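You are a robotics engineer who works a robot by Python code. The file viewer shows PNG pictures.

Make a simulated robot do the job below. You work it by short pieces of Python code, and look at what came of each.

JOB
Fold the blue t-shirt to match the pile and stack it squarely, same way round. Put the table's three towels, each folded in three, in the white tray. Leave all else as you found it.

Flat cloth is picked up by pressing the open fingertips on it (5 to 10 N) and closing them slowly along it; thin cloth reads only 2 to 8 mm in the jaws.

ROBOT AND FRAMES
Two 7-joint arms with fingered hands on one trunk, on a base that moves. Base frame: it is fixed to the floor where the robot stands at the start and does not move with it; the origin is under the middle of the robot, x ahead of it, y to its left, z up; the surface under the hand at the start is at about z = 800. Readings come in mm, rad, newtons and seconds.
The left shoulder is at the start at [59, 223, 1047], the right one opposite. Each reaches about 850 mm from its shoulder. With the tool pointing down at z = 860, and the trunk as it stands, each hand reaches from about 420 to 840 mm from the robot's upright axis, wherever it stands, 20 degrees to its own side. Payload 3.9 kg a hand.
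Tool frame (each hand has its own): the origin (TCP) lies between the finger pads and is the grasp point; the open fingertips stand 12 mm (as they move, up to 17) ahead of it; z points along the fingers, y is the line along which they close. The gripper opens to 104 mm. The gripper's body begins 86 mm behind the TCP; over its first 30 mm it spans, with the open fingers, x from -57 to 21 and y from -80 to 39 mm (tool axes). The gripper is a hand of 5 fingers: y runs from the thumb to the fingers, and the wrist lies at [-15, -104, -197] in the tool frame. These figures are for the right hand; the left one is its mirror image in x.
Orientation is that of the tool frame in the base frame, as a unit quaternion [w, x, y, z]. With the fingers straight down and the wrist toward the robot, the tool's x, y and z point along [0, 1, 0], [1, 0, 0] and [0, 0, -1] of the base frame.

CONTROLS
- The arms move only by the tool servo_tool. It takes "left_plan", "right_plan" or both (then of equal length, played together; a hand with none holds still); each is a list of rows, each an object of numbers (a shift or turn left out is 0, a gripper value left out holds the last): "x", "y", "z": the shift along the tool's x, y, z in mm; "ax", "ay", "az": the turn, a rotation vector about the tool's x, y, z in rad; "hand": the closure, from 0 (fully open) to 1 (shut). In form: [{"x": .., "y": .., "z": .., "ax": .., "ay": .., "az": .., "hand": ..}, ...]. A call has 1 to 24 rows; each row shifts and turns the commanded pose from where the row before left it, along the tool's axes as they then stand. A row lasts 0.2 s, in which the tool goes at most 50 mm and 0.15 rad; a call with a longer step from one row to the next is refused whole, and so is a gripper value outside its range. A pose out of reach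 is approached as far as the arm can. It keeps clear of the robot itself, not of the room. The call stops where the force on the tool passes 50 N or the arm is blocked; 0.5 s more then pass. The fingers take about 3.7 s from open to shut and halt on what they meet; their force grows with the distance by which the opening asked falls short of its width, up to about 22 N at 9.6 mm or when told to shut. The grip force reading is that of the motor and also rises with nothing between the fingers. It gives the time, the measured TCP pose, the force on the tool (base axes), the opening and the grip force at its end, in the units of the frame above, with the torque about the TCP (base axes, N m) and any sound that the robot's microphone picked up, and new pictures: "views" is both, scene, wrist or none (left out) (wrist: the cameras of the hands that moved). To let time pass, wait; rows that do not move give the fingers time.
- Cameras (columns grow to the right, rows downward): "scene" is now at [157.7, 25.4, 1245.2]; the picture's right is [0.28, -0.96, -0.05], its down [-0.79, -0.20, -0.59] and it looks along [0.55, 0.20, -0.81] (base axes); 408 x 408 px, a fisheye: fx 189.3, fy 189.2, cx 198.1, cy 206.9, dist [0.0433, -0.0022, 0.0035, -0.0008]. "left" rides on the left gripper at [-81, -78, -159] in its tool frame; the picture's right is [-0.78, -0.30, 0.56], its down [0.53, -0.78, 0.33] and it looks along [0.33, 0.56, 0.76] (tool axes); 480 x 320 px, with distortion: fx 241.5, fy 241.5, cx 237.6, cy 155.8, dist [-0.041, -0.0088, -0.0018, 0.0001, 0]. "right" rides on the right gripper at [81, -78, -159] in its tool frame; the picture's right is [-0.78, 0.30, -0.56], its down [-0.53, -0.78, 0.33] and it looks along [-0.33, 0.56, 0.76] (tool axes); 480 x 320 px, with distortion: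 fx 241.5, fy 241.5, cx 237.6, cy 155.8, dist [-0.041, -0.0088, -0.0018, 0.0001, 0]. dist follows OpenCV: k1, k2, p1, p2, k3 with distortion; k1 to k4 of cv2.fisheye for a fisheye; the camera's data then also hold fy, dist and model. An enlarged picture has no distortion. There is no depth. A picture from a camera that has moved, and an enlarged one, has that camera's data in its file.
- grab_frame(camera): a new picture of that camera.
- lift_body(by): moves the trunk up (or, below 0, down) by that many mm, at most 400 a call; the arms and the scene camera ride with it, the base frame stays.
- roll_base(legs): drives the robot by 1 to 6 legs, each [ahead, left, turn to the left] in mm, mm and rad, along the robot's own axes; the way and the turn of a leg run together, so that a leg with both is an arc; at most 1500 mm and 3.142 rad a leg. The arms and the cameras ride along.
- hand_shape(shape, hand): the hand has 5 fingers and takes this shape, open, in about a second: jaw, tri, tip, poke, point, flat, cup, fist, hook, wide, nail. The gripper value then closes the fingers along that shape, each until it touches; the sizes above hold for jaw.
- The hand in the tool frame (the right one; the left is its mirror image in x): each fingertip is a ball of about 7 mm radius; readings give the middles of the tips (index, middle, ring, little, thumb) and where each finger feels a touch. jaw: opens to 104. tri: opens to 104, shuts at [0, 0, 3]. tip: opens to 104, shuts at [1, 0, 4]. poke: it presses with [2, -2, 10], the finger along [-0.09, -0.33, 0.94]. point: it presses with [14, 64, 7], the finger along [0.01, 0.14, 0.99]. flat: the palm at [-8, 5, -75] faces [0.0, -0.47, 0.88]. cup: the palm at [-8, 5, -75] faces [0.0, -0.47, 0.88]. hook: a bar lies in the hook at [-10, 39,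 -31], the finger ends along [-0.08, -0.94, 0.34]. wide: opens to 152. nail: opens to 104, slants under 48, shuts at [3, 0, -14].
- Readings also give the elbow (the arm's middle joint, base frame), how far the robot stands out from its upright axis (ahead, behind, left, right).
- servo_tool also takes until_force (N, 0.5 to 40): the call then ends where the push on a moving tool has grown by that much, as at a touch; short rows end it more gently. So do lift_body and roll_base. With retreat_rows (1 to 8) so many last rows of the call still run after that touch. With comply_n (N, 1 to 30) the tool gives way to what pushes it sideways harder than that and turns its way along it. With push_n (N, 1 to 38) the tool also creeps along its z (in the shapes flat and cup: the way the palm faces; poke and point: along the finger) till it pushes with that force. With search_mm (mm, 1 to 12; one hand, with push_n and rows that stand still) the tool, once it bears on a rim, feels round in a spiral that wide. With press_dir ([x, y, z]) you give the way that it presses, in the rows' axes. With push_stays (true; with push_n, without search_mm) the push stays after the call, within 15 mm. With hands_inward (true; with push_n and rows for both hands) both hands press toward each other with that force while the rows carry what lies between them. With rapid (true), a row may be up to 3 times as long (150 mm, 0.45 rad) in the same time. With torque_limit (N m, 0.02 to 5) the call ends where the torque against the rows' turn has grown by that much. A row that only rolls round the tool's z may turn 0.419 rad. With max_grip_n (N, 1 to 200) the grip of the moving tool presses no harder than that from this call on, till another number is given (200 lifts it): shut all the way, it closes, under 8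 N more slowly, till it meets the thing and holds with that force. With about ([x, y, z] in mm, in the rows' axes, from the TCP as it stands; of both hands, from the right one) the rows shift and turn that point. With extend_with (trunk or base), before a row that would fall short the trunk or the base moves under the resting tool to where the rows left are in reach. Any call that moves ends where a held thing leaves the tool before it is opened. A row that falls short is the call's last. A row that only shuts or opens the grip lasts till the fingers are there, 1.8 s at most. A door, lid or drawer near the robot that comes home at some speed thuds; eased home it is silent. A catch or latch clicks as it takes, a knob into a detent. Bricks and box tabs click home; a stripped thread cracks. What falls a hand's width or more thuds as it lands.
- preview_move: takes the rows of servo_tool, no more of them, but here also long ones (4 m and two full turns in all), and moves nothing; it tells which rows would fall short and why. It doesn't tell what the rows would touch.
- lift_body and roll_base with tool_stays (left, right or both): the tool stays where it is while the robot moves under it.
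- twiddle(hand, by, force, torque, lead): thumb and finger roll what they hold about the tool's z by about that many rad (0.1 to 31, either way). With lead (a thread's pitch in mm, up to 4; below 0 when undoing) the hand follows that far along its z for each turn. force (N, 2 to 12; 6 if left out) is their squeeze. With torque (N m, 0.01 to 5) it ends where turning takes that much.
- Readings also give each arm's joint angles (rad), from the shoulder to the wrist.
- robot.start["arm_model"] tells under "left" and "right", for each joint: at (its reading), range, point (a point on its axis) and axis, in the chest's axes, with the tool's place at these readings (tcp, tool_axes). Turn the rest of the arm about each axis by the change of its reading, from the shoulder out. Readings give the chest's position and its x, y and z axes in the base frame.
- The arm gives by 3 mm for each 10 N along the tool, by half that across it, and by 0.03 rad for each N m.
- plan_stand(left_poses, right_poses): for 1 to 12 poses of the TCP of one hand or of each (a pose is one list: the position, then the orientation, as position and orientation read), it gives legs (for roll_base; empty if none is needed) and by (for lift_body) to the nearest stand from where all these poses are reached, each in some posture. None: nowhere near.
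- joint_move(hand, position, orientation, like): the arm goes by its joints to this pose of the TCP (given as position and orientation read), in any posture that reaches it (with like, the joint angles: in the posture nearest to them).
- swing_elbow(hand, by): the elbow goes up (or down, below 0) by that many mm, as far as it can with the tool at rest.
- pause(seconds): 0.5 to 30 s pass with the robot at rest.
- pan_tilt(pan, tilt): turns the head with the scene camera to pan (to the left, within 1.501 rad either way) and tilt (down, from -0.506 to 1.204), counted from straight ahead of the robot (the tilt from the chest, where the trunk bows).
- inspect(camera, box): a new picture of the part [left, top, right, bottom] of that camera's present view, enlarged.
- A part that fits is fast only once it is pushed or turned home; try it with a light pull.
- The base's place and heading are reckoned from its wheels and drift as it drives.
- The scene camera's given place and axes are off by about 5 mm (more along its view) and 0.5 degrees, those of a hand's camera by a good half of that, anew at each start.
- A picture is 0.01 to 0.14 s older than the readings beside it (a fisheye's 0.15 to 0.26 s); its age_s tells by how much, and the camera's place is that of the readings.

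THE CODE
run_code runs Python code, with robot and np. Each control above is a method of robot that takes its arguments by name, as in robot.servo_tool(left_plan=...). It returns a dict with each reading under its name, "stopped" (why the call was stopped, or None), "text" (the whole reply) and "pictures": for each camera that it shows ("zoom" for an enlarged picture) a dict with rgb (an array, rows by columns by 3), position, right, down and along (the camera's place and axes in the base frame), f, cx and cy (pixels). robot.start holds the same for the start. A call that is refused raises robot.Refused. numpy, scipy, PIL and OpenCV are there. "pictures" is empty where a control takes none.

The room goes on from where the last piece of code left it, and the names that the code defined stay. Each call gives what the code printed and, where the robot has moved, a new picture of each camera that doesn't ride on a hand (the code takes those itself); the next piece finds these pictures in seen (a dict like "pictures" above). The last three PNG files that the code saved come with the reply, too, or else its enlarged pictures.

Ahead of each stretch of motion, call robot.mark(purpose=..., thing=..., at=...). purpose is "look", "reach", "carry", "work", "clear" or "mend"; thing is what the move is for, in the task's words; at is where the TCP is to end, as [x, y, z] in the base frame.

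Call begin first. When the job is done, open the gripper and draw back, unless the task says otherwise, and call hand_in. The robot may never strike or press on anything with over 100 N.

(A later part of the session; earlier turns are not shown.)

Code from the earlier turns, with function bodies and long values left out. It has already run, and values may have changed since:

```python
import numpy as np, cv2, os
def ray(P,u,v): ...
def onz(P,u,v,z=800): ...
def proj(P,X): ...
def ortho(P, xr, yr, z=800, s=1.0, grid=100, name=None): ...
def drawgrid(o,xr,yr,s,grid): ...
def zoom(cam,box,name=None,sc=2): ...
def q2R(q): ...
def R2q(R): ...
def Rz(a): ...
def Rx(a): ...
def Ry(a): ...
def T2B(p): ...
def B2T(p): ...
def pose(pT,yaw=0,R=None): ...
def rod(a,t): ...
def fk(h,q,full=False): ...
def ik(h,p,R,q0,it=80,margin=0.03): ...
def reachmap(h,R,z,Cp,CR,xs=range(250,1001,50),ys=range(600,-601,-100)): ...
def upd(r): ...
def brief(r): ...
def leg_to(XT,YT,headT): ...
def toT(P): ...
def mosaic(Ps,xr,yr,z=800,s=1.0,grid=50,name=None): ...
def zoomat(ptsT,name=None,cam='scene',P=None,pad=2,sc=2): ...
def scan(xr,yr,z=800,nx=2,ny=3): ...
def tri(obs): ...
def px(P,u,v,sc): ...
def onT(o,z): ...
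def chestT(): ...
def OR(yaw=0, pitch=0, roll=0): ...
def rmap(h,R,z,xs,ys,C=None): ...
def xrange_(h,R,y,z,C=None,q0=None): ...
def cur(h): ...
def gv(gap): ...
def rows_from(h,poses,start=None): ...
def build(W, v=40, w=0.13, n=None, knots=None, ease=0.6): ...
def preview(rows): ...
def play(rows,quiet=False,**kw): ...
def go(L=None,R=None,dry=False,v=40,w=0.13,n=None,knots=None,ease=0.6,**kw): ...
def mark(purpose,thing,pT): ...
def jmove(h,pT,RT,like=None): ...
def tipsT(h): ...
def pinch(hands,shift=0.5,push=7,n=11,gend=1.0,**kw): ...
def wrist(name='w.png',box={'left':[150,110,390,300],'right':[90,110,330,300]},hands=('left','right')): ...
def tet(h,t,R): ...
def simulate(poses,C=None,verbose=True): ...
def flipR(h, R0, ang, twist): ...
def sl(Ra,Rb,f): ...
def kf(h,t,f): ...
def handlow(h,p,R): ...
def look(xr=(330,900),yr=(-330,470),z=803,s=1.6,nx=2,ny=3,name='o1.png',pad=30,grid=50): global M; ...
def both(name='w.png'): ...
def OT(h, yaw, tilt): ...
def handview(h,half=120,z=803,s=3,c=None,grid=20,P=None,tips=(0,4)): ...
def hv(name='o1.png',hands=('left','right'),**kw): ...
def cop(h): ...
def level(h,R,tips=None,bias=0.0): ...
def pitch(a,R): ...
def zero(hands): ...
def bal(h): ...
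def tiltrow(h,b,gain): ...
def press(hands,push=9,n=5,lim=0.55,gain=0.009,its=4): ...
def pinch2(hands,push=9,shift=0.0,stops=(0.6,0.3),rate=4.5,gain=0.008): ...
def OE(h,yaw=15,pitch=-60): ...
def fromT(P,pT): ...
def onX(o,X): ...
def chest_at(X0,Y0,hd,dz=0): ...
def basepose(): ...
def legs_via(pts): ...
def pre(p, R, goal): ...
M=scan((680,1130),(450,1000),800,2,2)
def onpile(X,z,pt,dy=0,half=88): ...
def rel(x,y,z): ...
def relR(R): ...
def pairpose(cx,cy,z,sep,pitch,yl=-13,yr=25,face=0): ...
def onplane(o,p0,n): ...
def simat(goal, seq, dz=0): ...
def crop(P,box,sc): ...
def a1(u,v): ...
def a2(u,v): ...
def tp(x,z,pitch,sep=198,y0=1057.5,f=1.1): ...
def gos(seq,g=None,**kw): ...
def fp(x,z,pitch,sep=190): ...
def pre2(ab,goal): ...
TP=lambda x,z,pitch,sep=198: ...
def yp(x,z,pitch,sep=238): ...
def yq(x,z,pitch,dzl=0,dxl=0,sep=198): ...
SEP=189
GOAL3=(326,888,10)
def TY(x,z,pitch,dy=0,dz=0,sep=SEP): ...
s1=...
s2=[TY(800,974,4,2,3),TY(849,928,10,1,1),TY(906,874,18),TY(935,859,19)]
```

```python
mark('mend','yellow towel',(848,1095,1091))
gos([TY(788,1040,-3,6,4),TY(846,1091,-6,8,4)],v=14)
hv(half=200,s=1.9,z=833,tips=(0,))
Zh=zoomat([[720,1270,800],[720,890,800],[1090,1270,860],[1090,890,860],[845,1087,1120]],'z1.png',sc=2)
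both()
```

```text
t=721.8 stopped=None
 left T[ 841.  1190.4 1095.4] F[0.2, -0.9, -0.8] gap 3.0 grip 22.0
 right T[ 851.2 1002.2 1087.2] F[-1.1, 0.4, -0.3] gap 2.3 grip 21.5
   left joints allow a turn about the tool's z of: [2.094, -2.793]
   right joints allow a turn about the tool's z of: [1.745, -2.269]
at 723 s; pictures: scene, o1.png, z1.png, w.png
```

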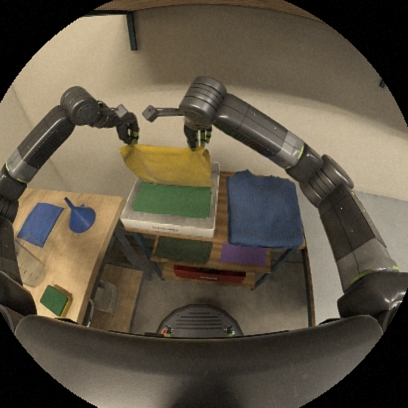

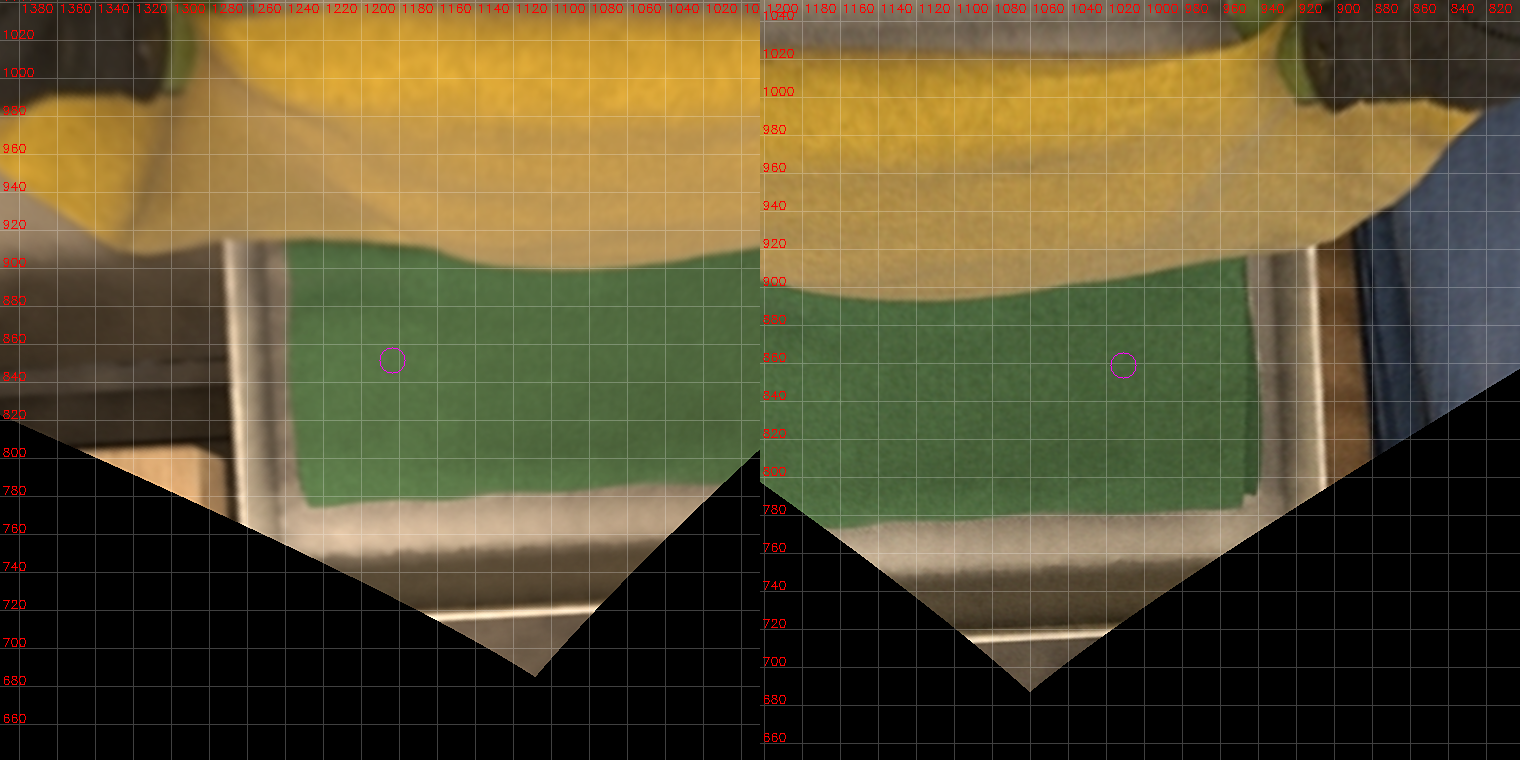

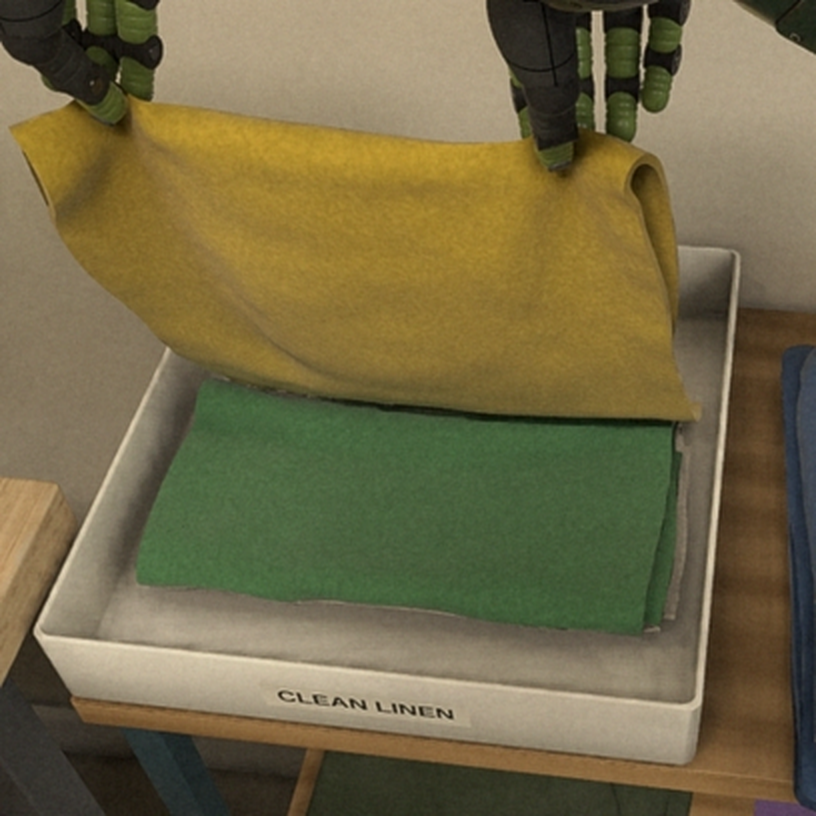

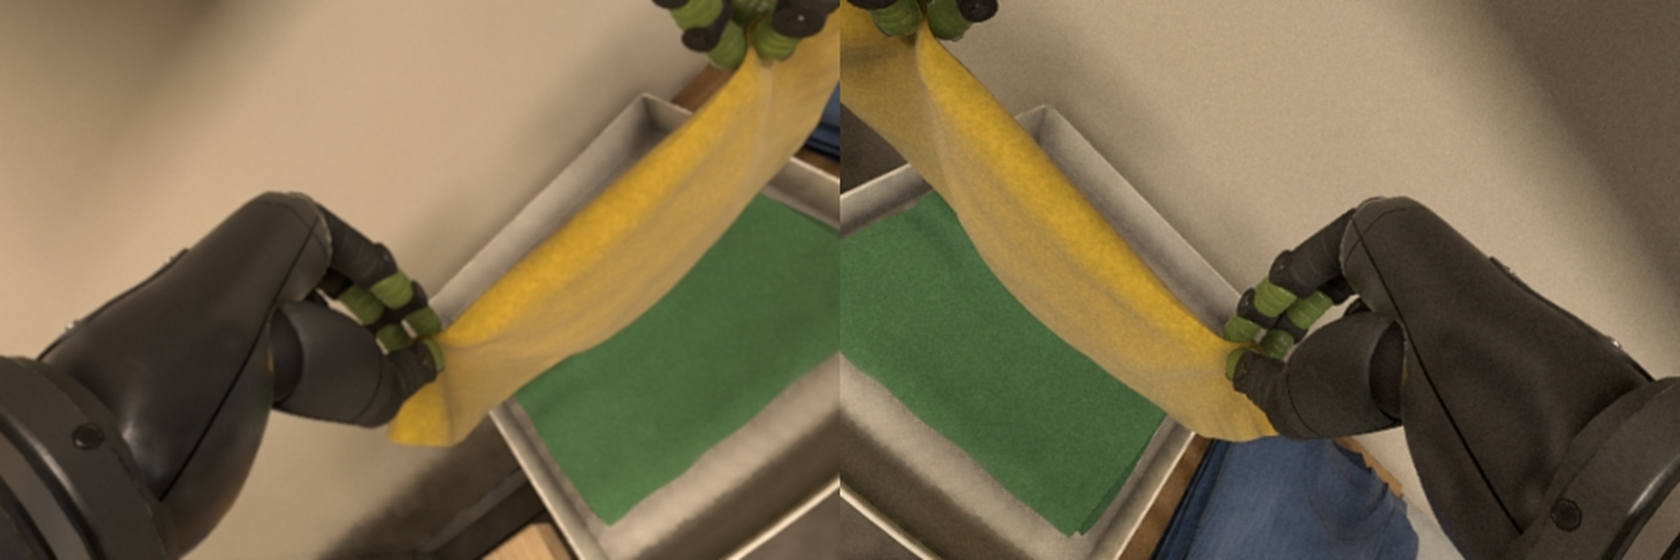

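```python
(pa,Ra),(pb,Rb)=TY(841,1107,-8,8,8)
go(L=[(pa,Ra,None)],R=[(pb,Rb,None)],v=8)
Zh=zoomat([[720,1270,800],[720,890,800],[1090,1270,860],[1090,890,860],[845,1087,1120]],'z1.png',sc=2)
zoomat([[880,1270,830],[880,1170,830],[980,1270,850],[980,1170,850]],'z2.png',sc=1.6)
zoomat([[880,1010,830],[880,910,830],[1000,1010,850],[1000,910,850]],'z3.png',sc=1.6);
```

```text
t=724.0 stopped=None
 left T[ 836.7 1190.7 1113.9] F[-0.1, -0.8, -0.9] gap 3.0 grip 22.8
 right T[ 845.4 1002.1 1099. ] F[-0.4, 0.8, -0.1] gap 2.3 grip 22.0
   left joints allow a turn about the tool's z of: [2.094, -2.967]
   right joints allow a turn about the tool's z of: [1.92, -2.443]
at 725 s; pictures: scene, z1.png, z2.png, z3.png
```

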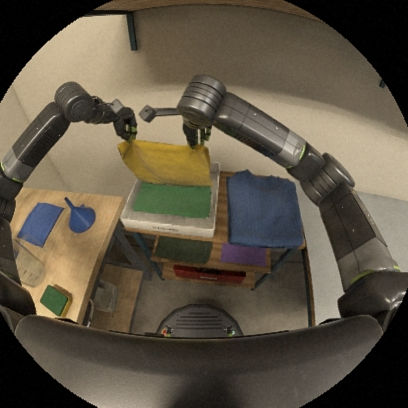

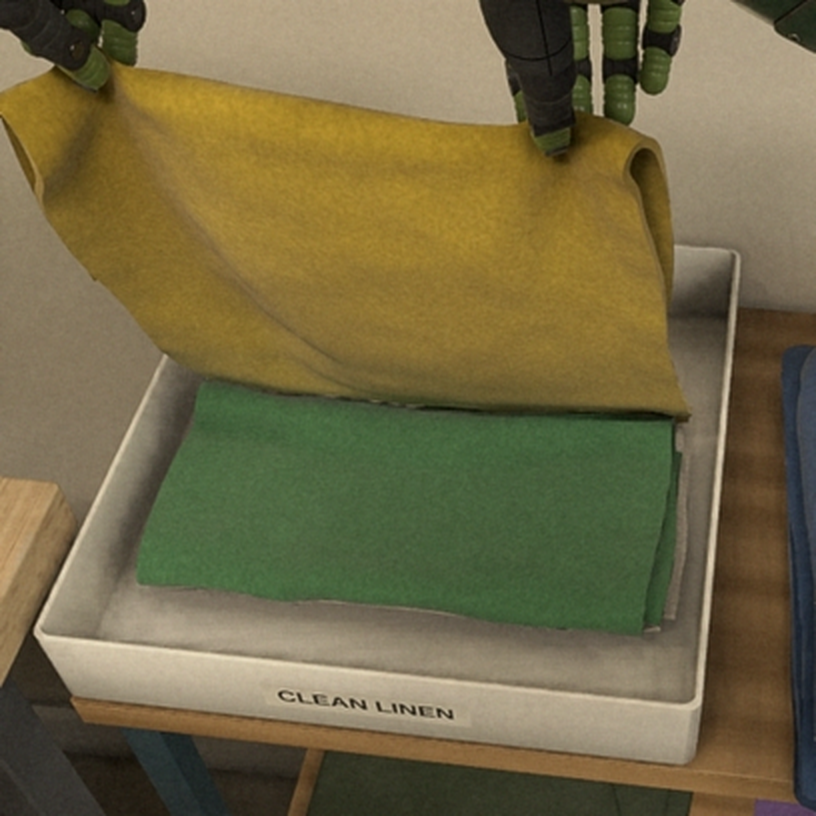

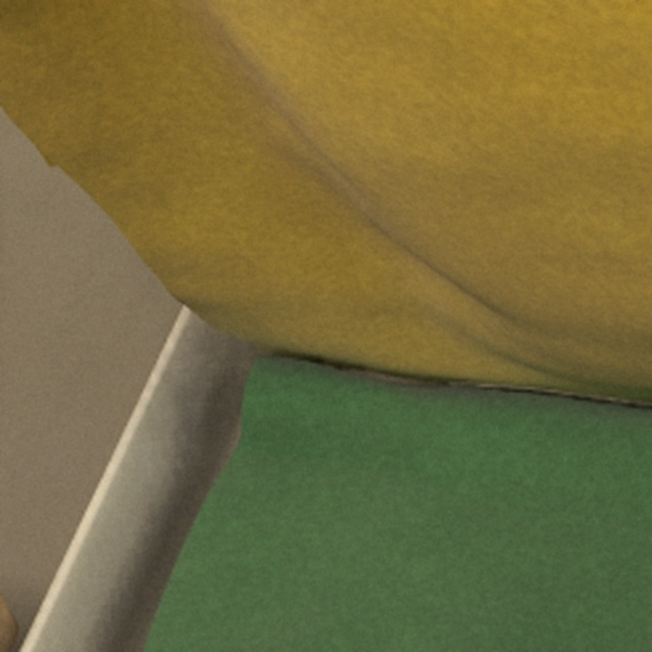

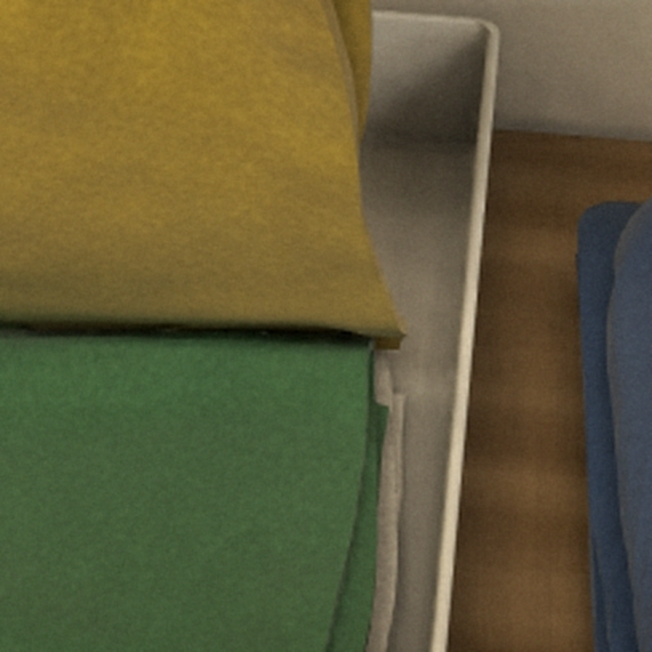

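```python
Z3=zoomat([[880,1010,830],[880,910,830],[1000,1010,850],[1000,910,850]])
for uv in [(400,348),(405,330),(373,343)]:
    print([onX(px(Z3,*uv,1.6),X) for X in (935,945,955,965)])
zoomat([[900,1010,820],[900,900,820],[990,1010,850],[990,900,850]],'z3.png',cam='left',sc=1.7)
zoomat([[880,1280,820],[880,1170,820],[980,1280,850],[980,1170,850]],'z2.png',cam='right',sc=1.7)
both()
```

```text
[array([935., 940., 840.]), array([945., 941., 829.]), array([955., 942., 818.]), array([965., 942., 808.])]
[array([935., 939., 848.]), array([945., 940., 838.]), array([955., 940., 827.]), array([965., 941., 817.])]
[array([935., 949., 840.]), array([945., 950., 830.]), array([955., 951., 819.]), array([965., 951., 808.])]
at 725 s; pictures: z3.png, z2.png, w.png
```

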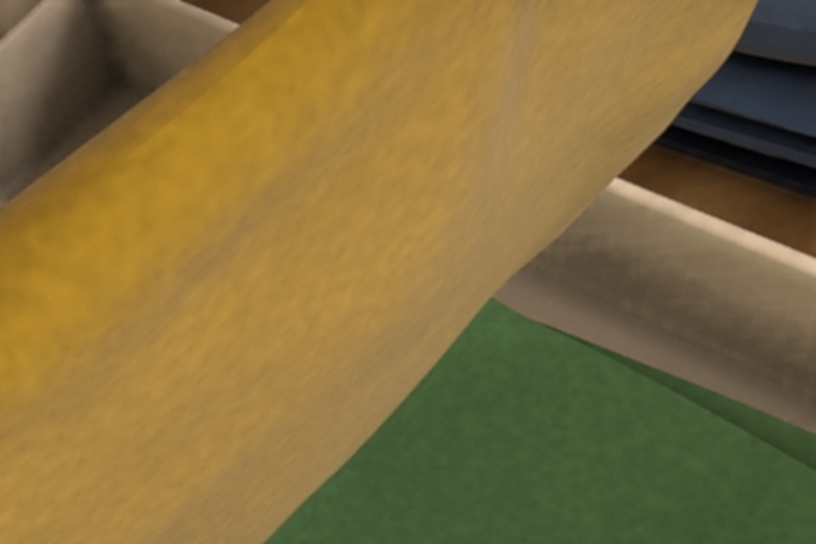

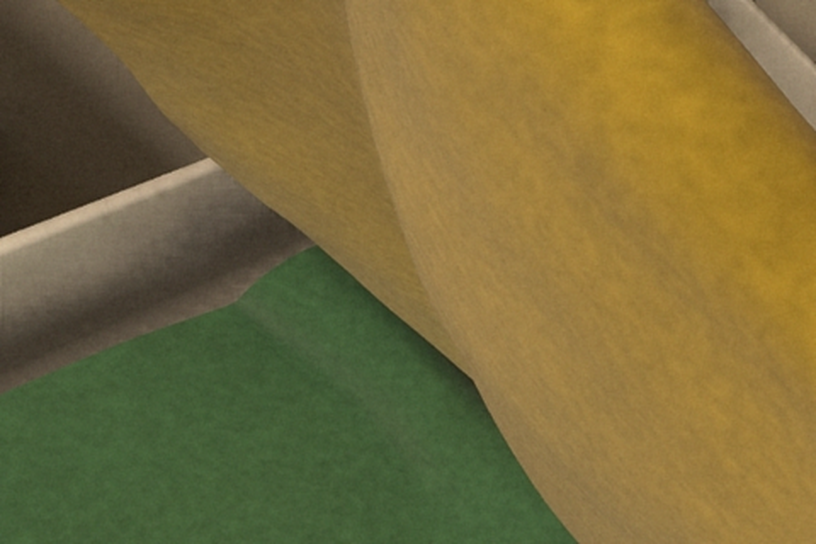

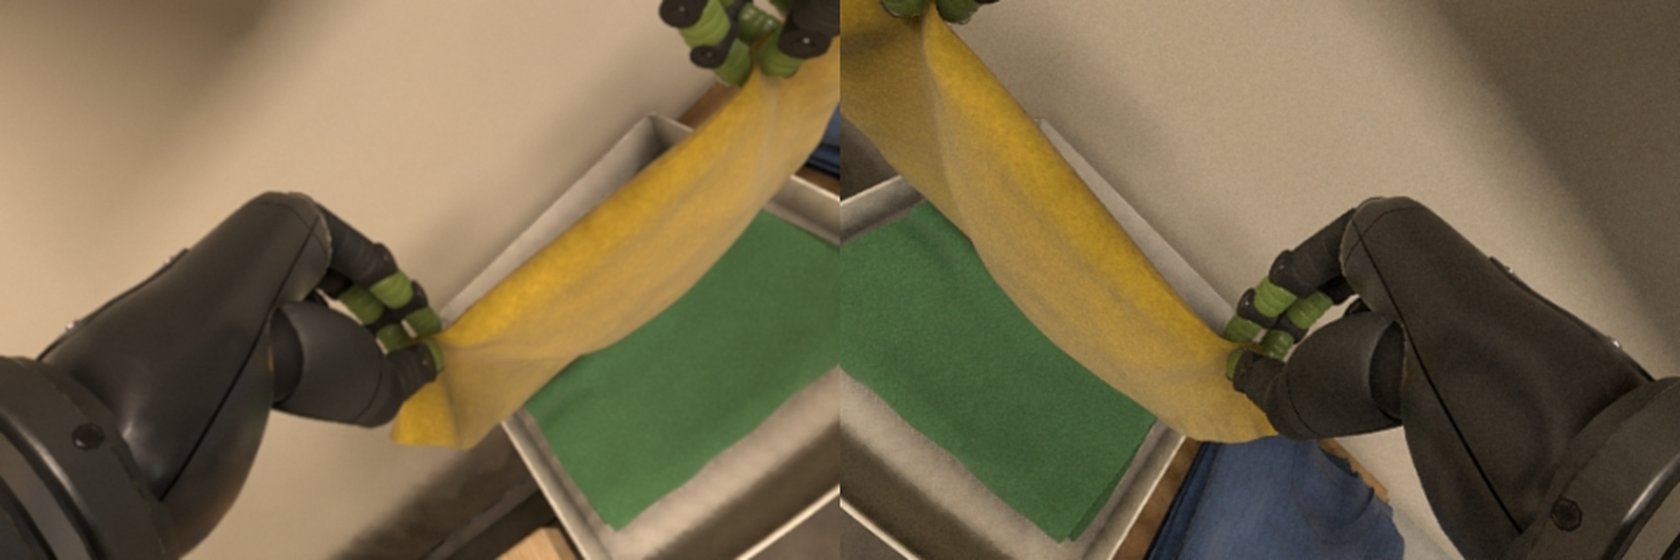

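```python
(pa,Ra),(pb,Rb)=TY(848,1120,-8,8,8.5)
go(L=[(pa,Ra,None)],R=[(pb,Rb,None)],v=6)
Zh=zoomat([[720,1270,800],[720,890,800],[1090,1270,860],[1090,890,860],[845,1087,1120]],'z1.png',sc=2)
Z3=zoomat([[860,1010,830],[860,910,830],[1000,1010,850],[1000,910,850]],'z3.png',sc=1.6);both()
```

```text
t=726.3 stopped=None
 left T[ 843.5 1191.5 1128.9] F[-0.1, -1.5, -0.6] gap 3.0 grip 22.2
 right T[ 852.3 1001.8 1111.2] F[-0.9, 1.5, -0.2] gap 2.3 grip 21.8
   left joints allow a turn about the tool's z of: [1.92, -2.793]
   right joints allow a turn about the tool's z of: [1.745, -2.269]
at 726 s; pictures: scene, z1.png, z3.png, w.png
```

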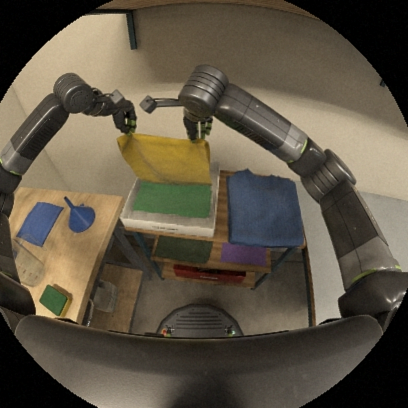

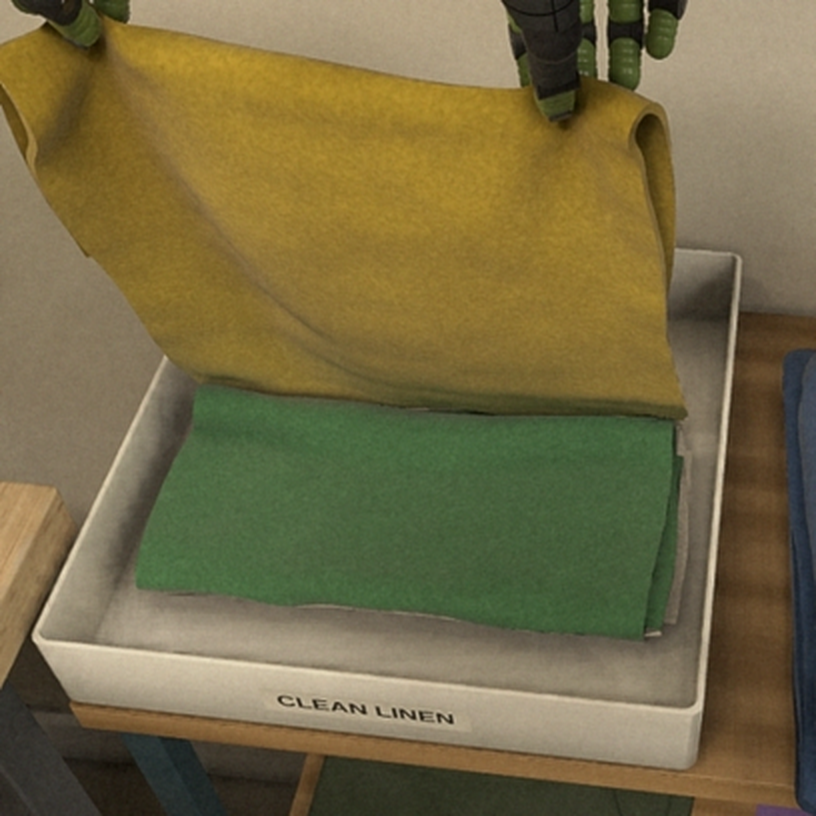

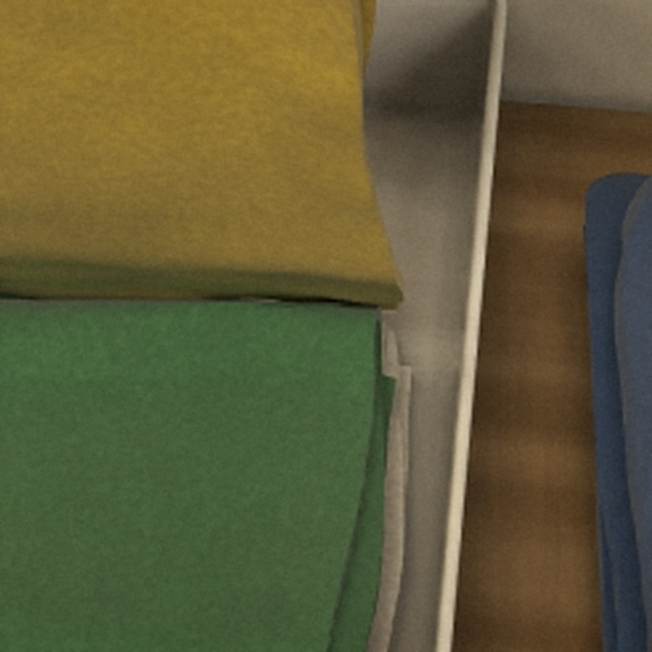

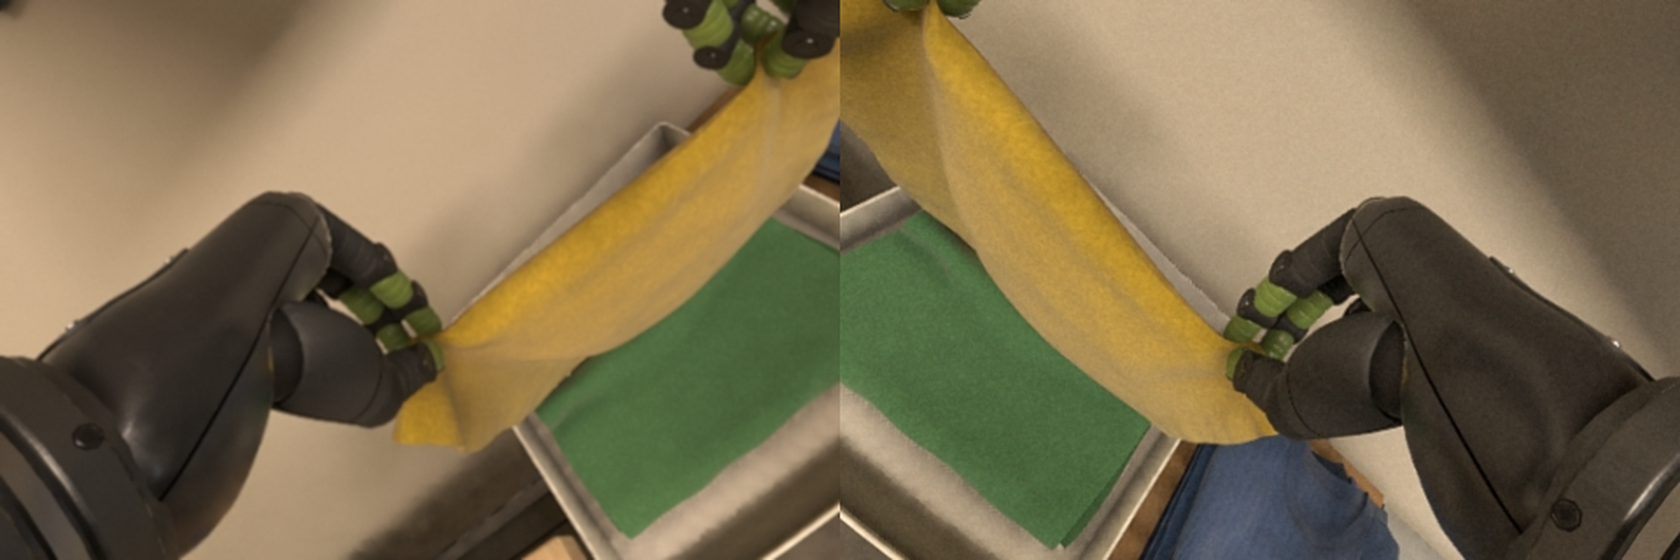

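```python
mark('work','yellow towel',(785,1088,989))
gos([TY(803,1092,-6,7,7),TY(778,1050,-3,5,5.5),TY(778,1010,-1,3,4),TY(785,989,0,2,4)],v=14)
Zh=zoomat([[720,1270,800],[720,890,800],[1090,1270,860],[1090,890,860],[785,1087,1020]],'z1.png',sc=2)
hv(half=200,s=1.9,z=835,tips=(0,))
Z2=zoomat([[765,910,810],[765,1010,810],[960,910,810],[960,1010,810],[782,960,1000]],'z2.png',sc=2)
```

```text
t=729.7 stopped=None
 left T[ 779.1 1182.2  993. ] F[-0.7, -1.6, -0.6] gap 3.0 grip 21.4
 right T[789.7 993.2 984.9] F[-0.4, 1.0, -0.4] gap 2.3 grip 21.5
   left joints allow a turn about the tool's z of: [3.316, -2.618]
   right joints allow a turn about the tool's z of: [2.269, -3.142]
at 731 s; pictures: scene, z1.png, o1.png, z2.png
```

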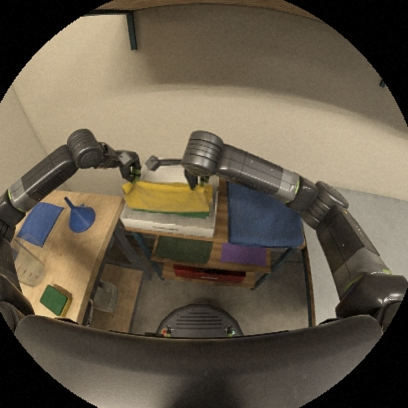

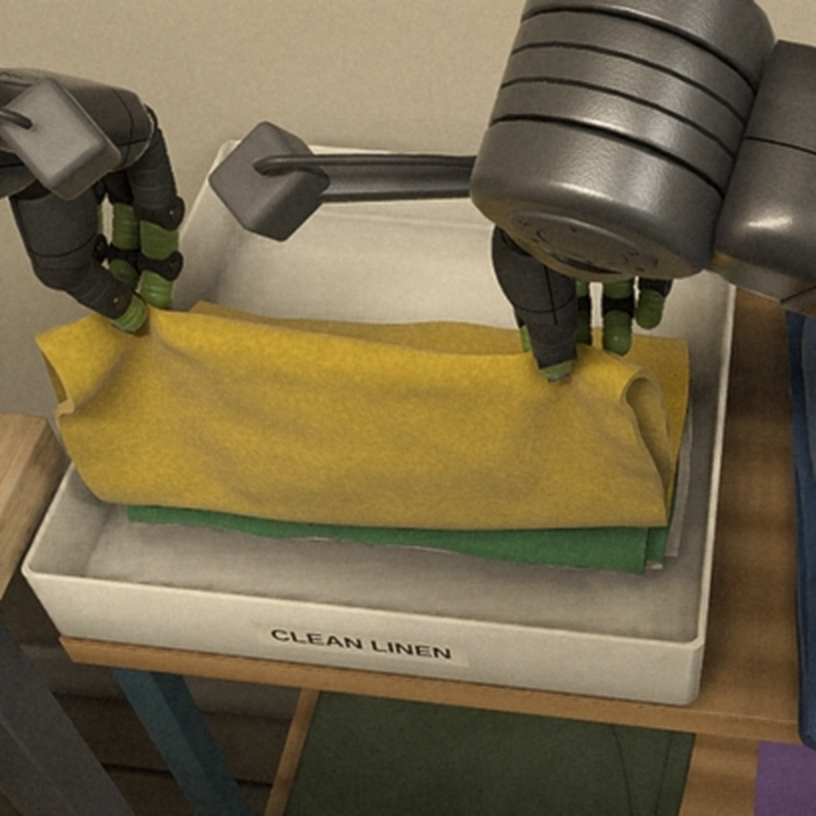

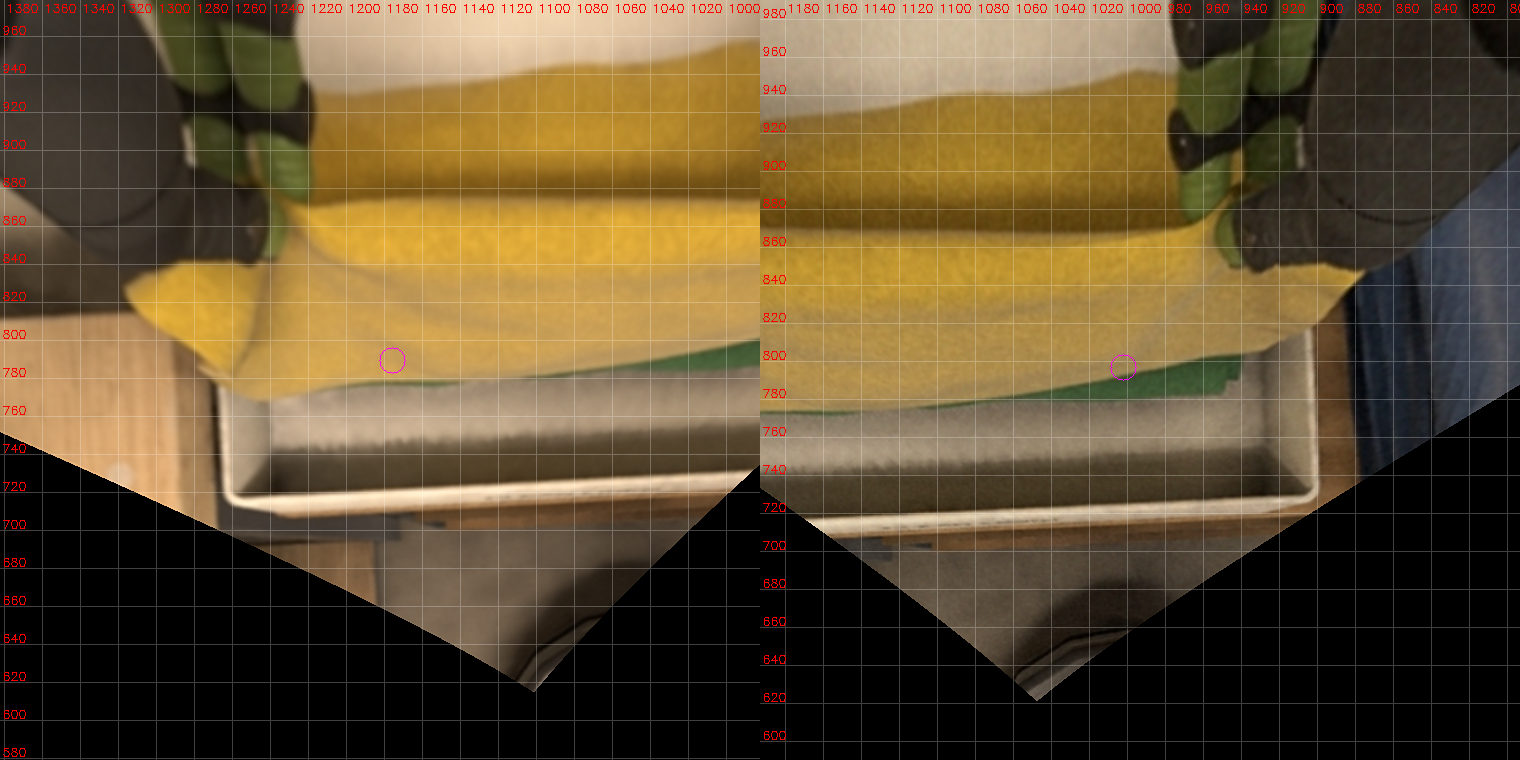

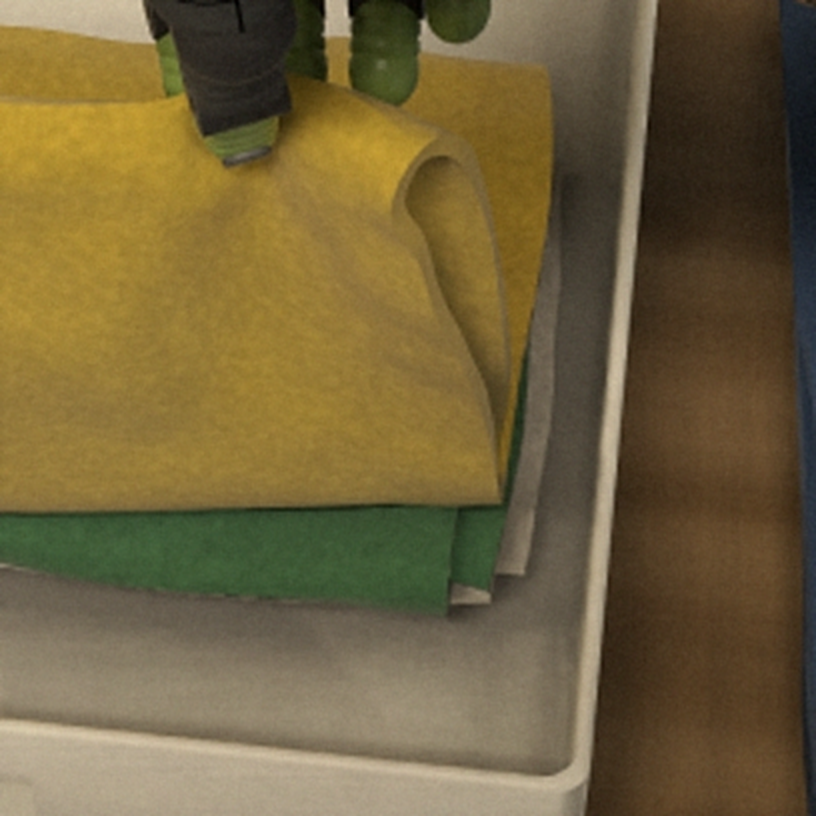

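```python
def TZ(x,z,pitch,dy=0,dz=0,face=5.5,sep=SEP):
    a,b=pairpose(x,1094+dy+(x-955)*np.tan(np.radians(2.8)),z,sep,pitch,-12,14,face=face)
    return (a[0]+[0,0,dz],a[1]),(b[0]-[0,0,dz],b[1])
s2=[TZ(806,974,4,1,3,4.5),TZ(856,929,10,0,1),TZ(912,875,18,0)]
gos(s2+[TZ(945,860,19)],dry=True)
mark('work','yellow towel',(912,1092,875))
gos(s2,v=14)
Zh=zoomat([[720,1270,800],[720,890,800],[1000,1270,870],[1000,890,870]],'z1.png',sc=2)
hv(half=170,s=2.2,z=842,tips=(0,4))
```

```text
6 rows: every row is in reach
left fingertips at the last pose, as now bent (base frame): [[681.0, 1352.0, 854.0], [676.0, 1367.0, 855.0], [671.0, 1383.0, 858.0], [675.0, 1400.0, 868.0], [668.0, 1355.0, 861.0]]
right fingertips at the last pose, as now bent (base frame): [[730.0, 1185.0, 855.0], [738.0, 1169.0, 855.0], [744.0, 1152.0, 857.0], [757.0, 1142.0, 867.0], [724.0, 1174.0, 861.0]]
t=734.3 stopped=None
 left T[ 903.2 1186.8  875. ] F[0.0, -1.4, -0.1] gap 2.7 grip 22.0
 right T[920.8 997.4 875.2] F[-0.9, 1.9, -0.5] gap 2.3 grip 22.0
   left joints allow a turn about the tool's z of: [0.524, -1.222]
   right joints allow a turn about the tool's z of: [0.698, -0.698]
at 734 s; pictures: scene, z1.png, o1.png
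```

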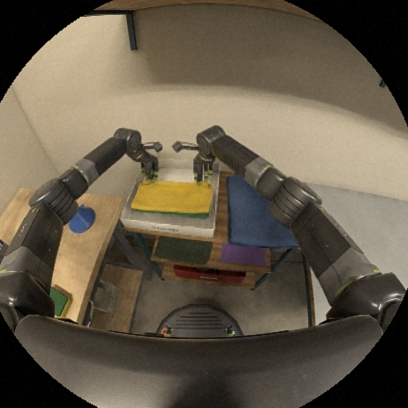

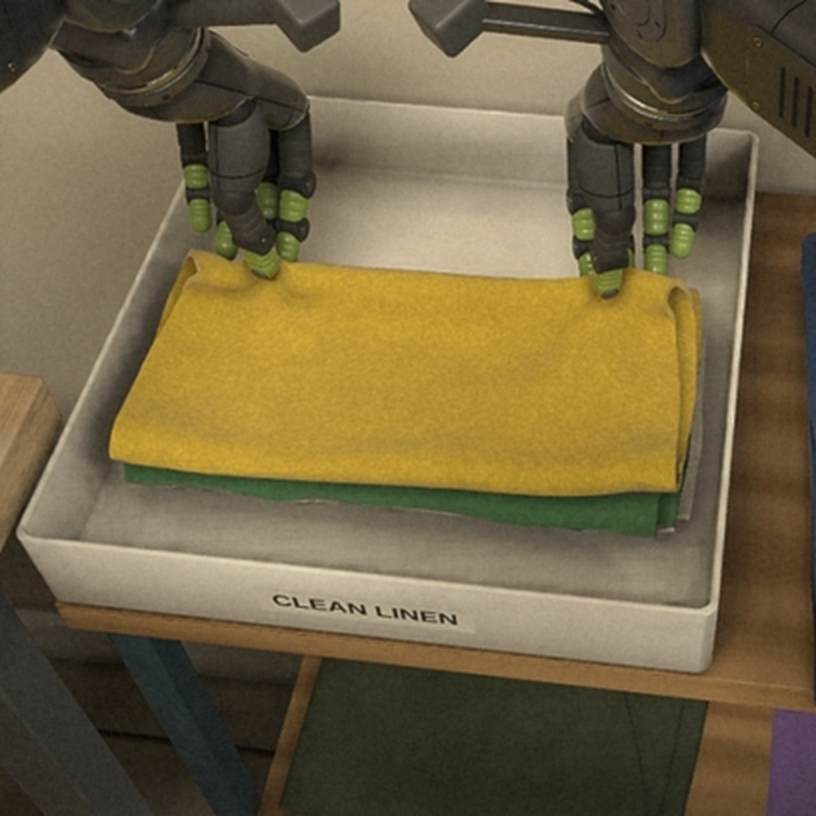

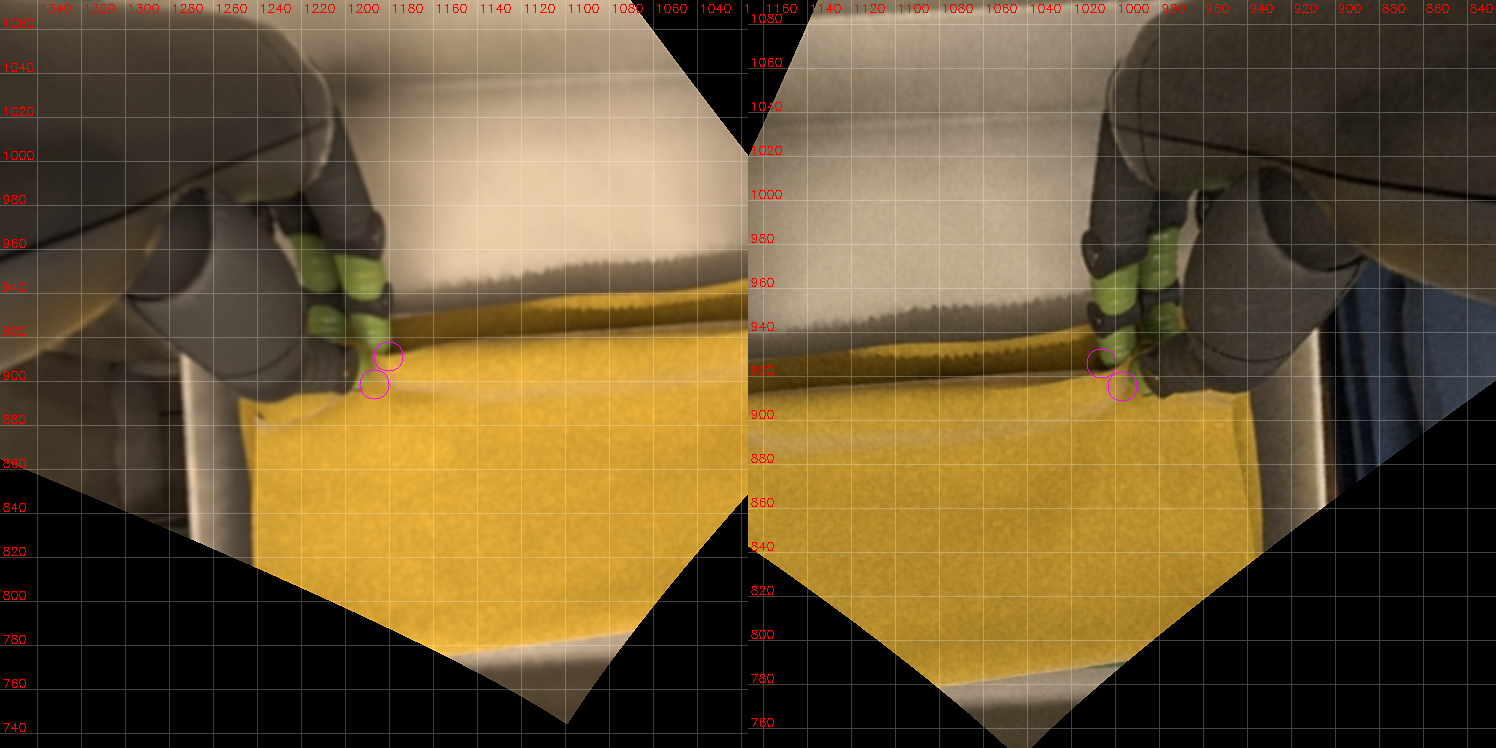

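```python
gos([TZ(929,861,19)],v=8,quiet=True)
mark('clear','yellow towel',(900,1092,960))
gos([TZ(942,861,19)],g=gv(30),v=8,n=7,quiet=True)
gos([TZ(948,890,15,sep=193),TZ(905,965,0,sep=215,face=3)],g=[gv(42),gv(60)],v=22)
Zh=zoomat([[720,1270,800],[720,890,800],[1000,1270,870],[1000,890,870]],'z1.png',sc=2)
hv(half=190,s=2,z=845,tips=(0,))
look(xr=(720,1060),yr=(900,1280),z=845,s=2.2,nx=2,ny=2,name='z2.png')
```

```text
t=740.5 stopped=None
 left T[ 898.3 1198.8  964.7] F[-0.9, -0.5, -0.1] gap 58.9 grip 0.0
 right T[910.3 984.1 965.5] F[-0.3, 0.3, 0.0] gap 58.9 grip 0.0
   left joints allow a turn about the tool's z of: [1.222, -2.094]
   right joints allow a turn about the tool's z of: [1.396, -1.571]
at 740 s; pictures: scene, z1.png, o1.png, z2.png
```

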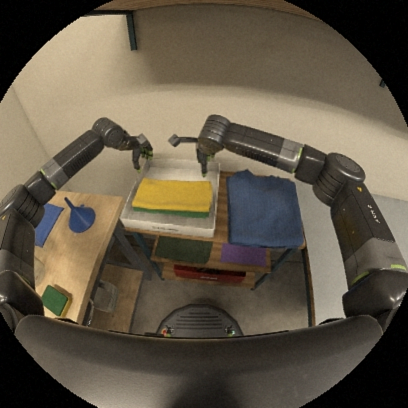

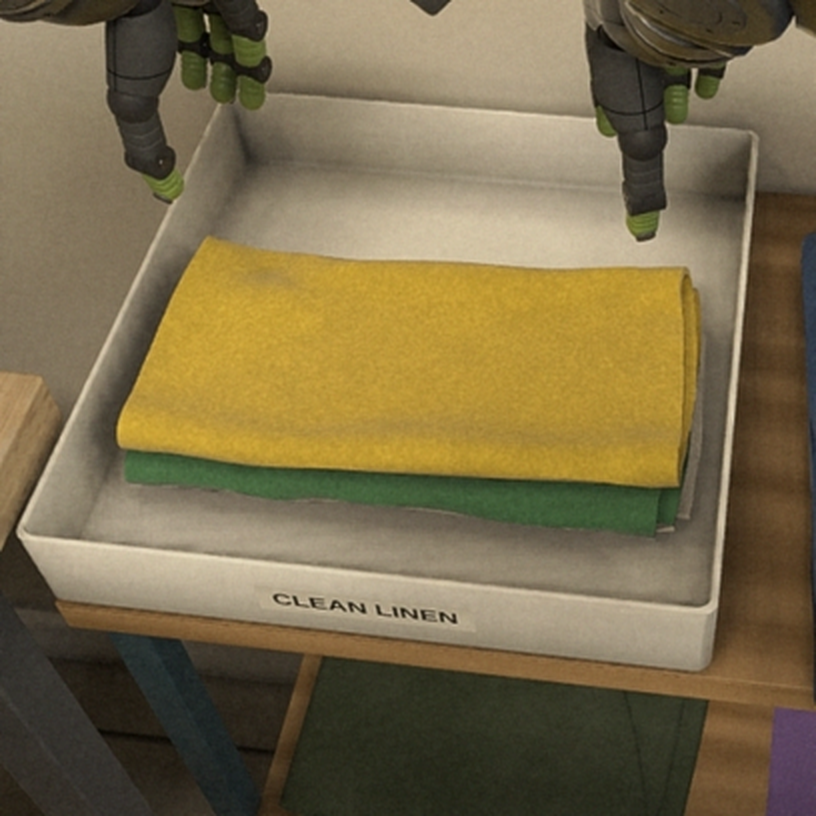

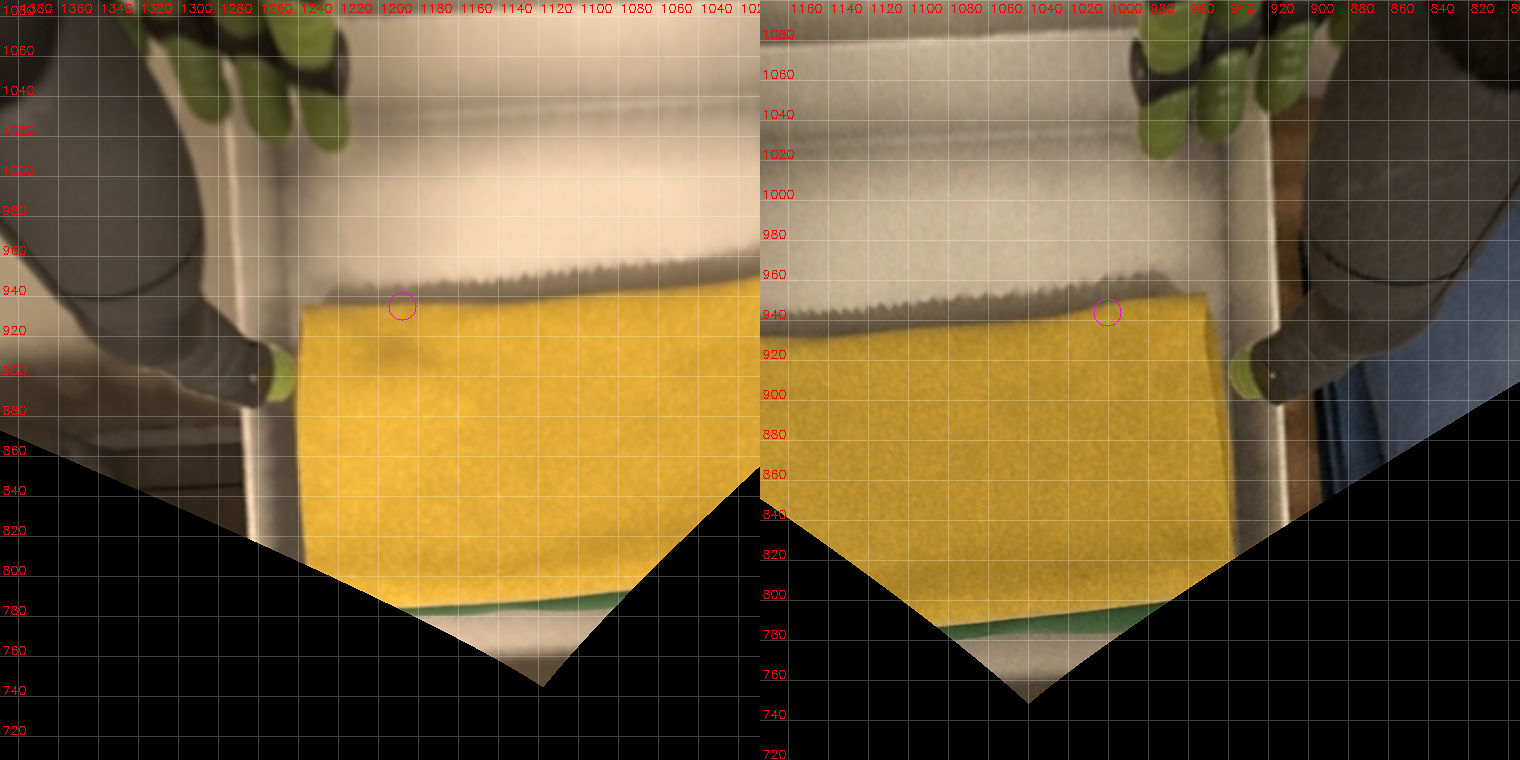

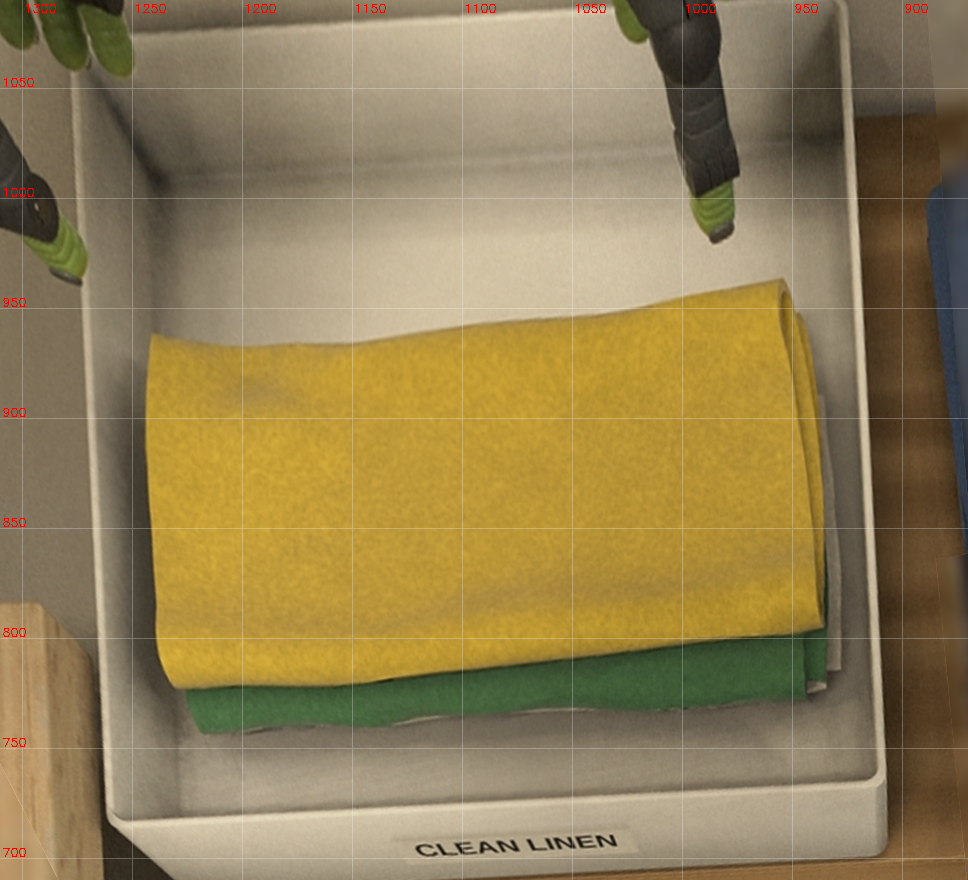

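```python
look(xr=(720,1110),yr=(540,900),z=862,s=2.2,nx=2,ny=2,name='o1.png')
zoomat([[720,900,800],[720,520,800],[1110,900,890],[1110,520,890]],'z1.png',sc=2.4)
zoomat([[735,900,800],[735,540,800],[800,900,890],[800,540,890]],'z2.png',sc=2.4);
```

```text
at 740 s; pictures: o1.png, z1.png, z2.png
```

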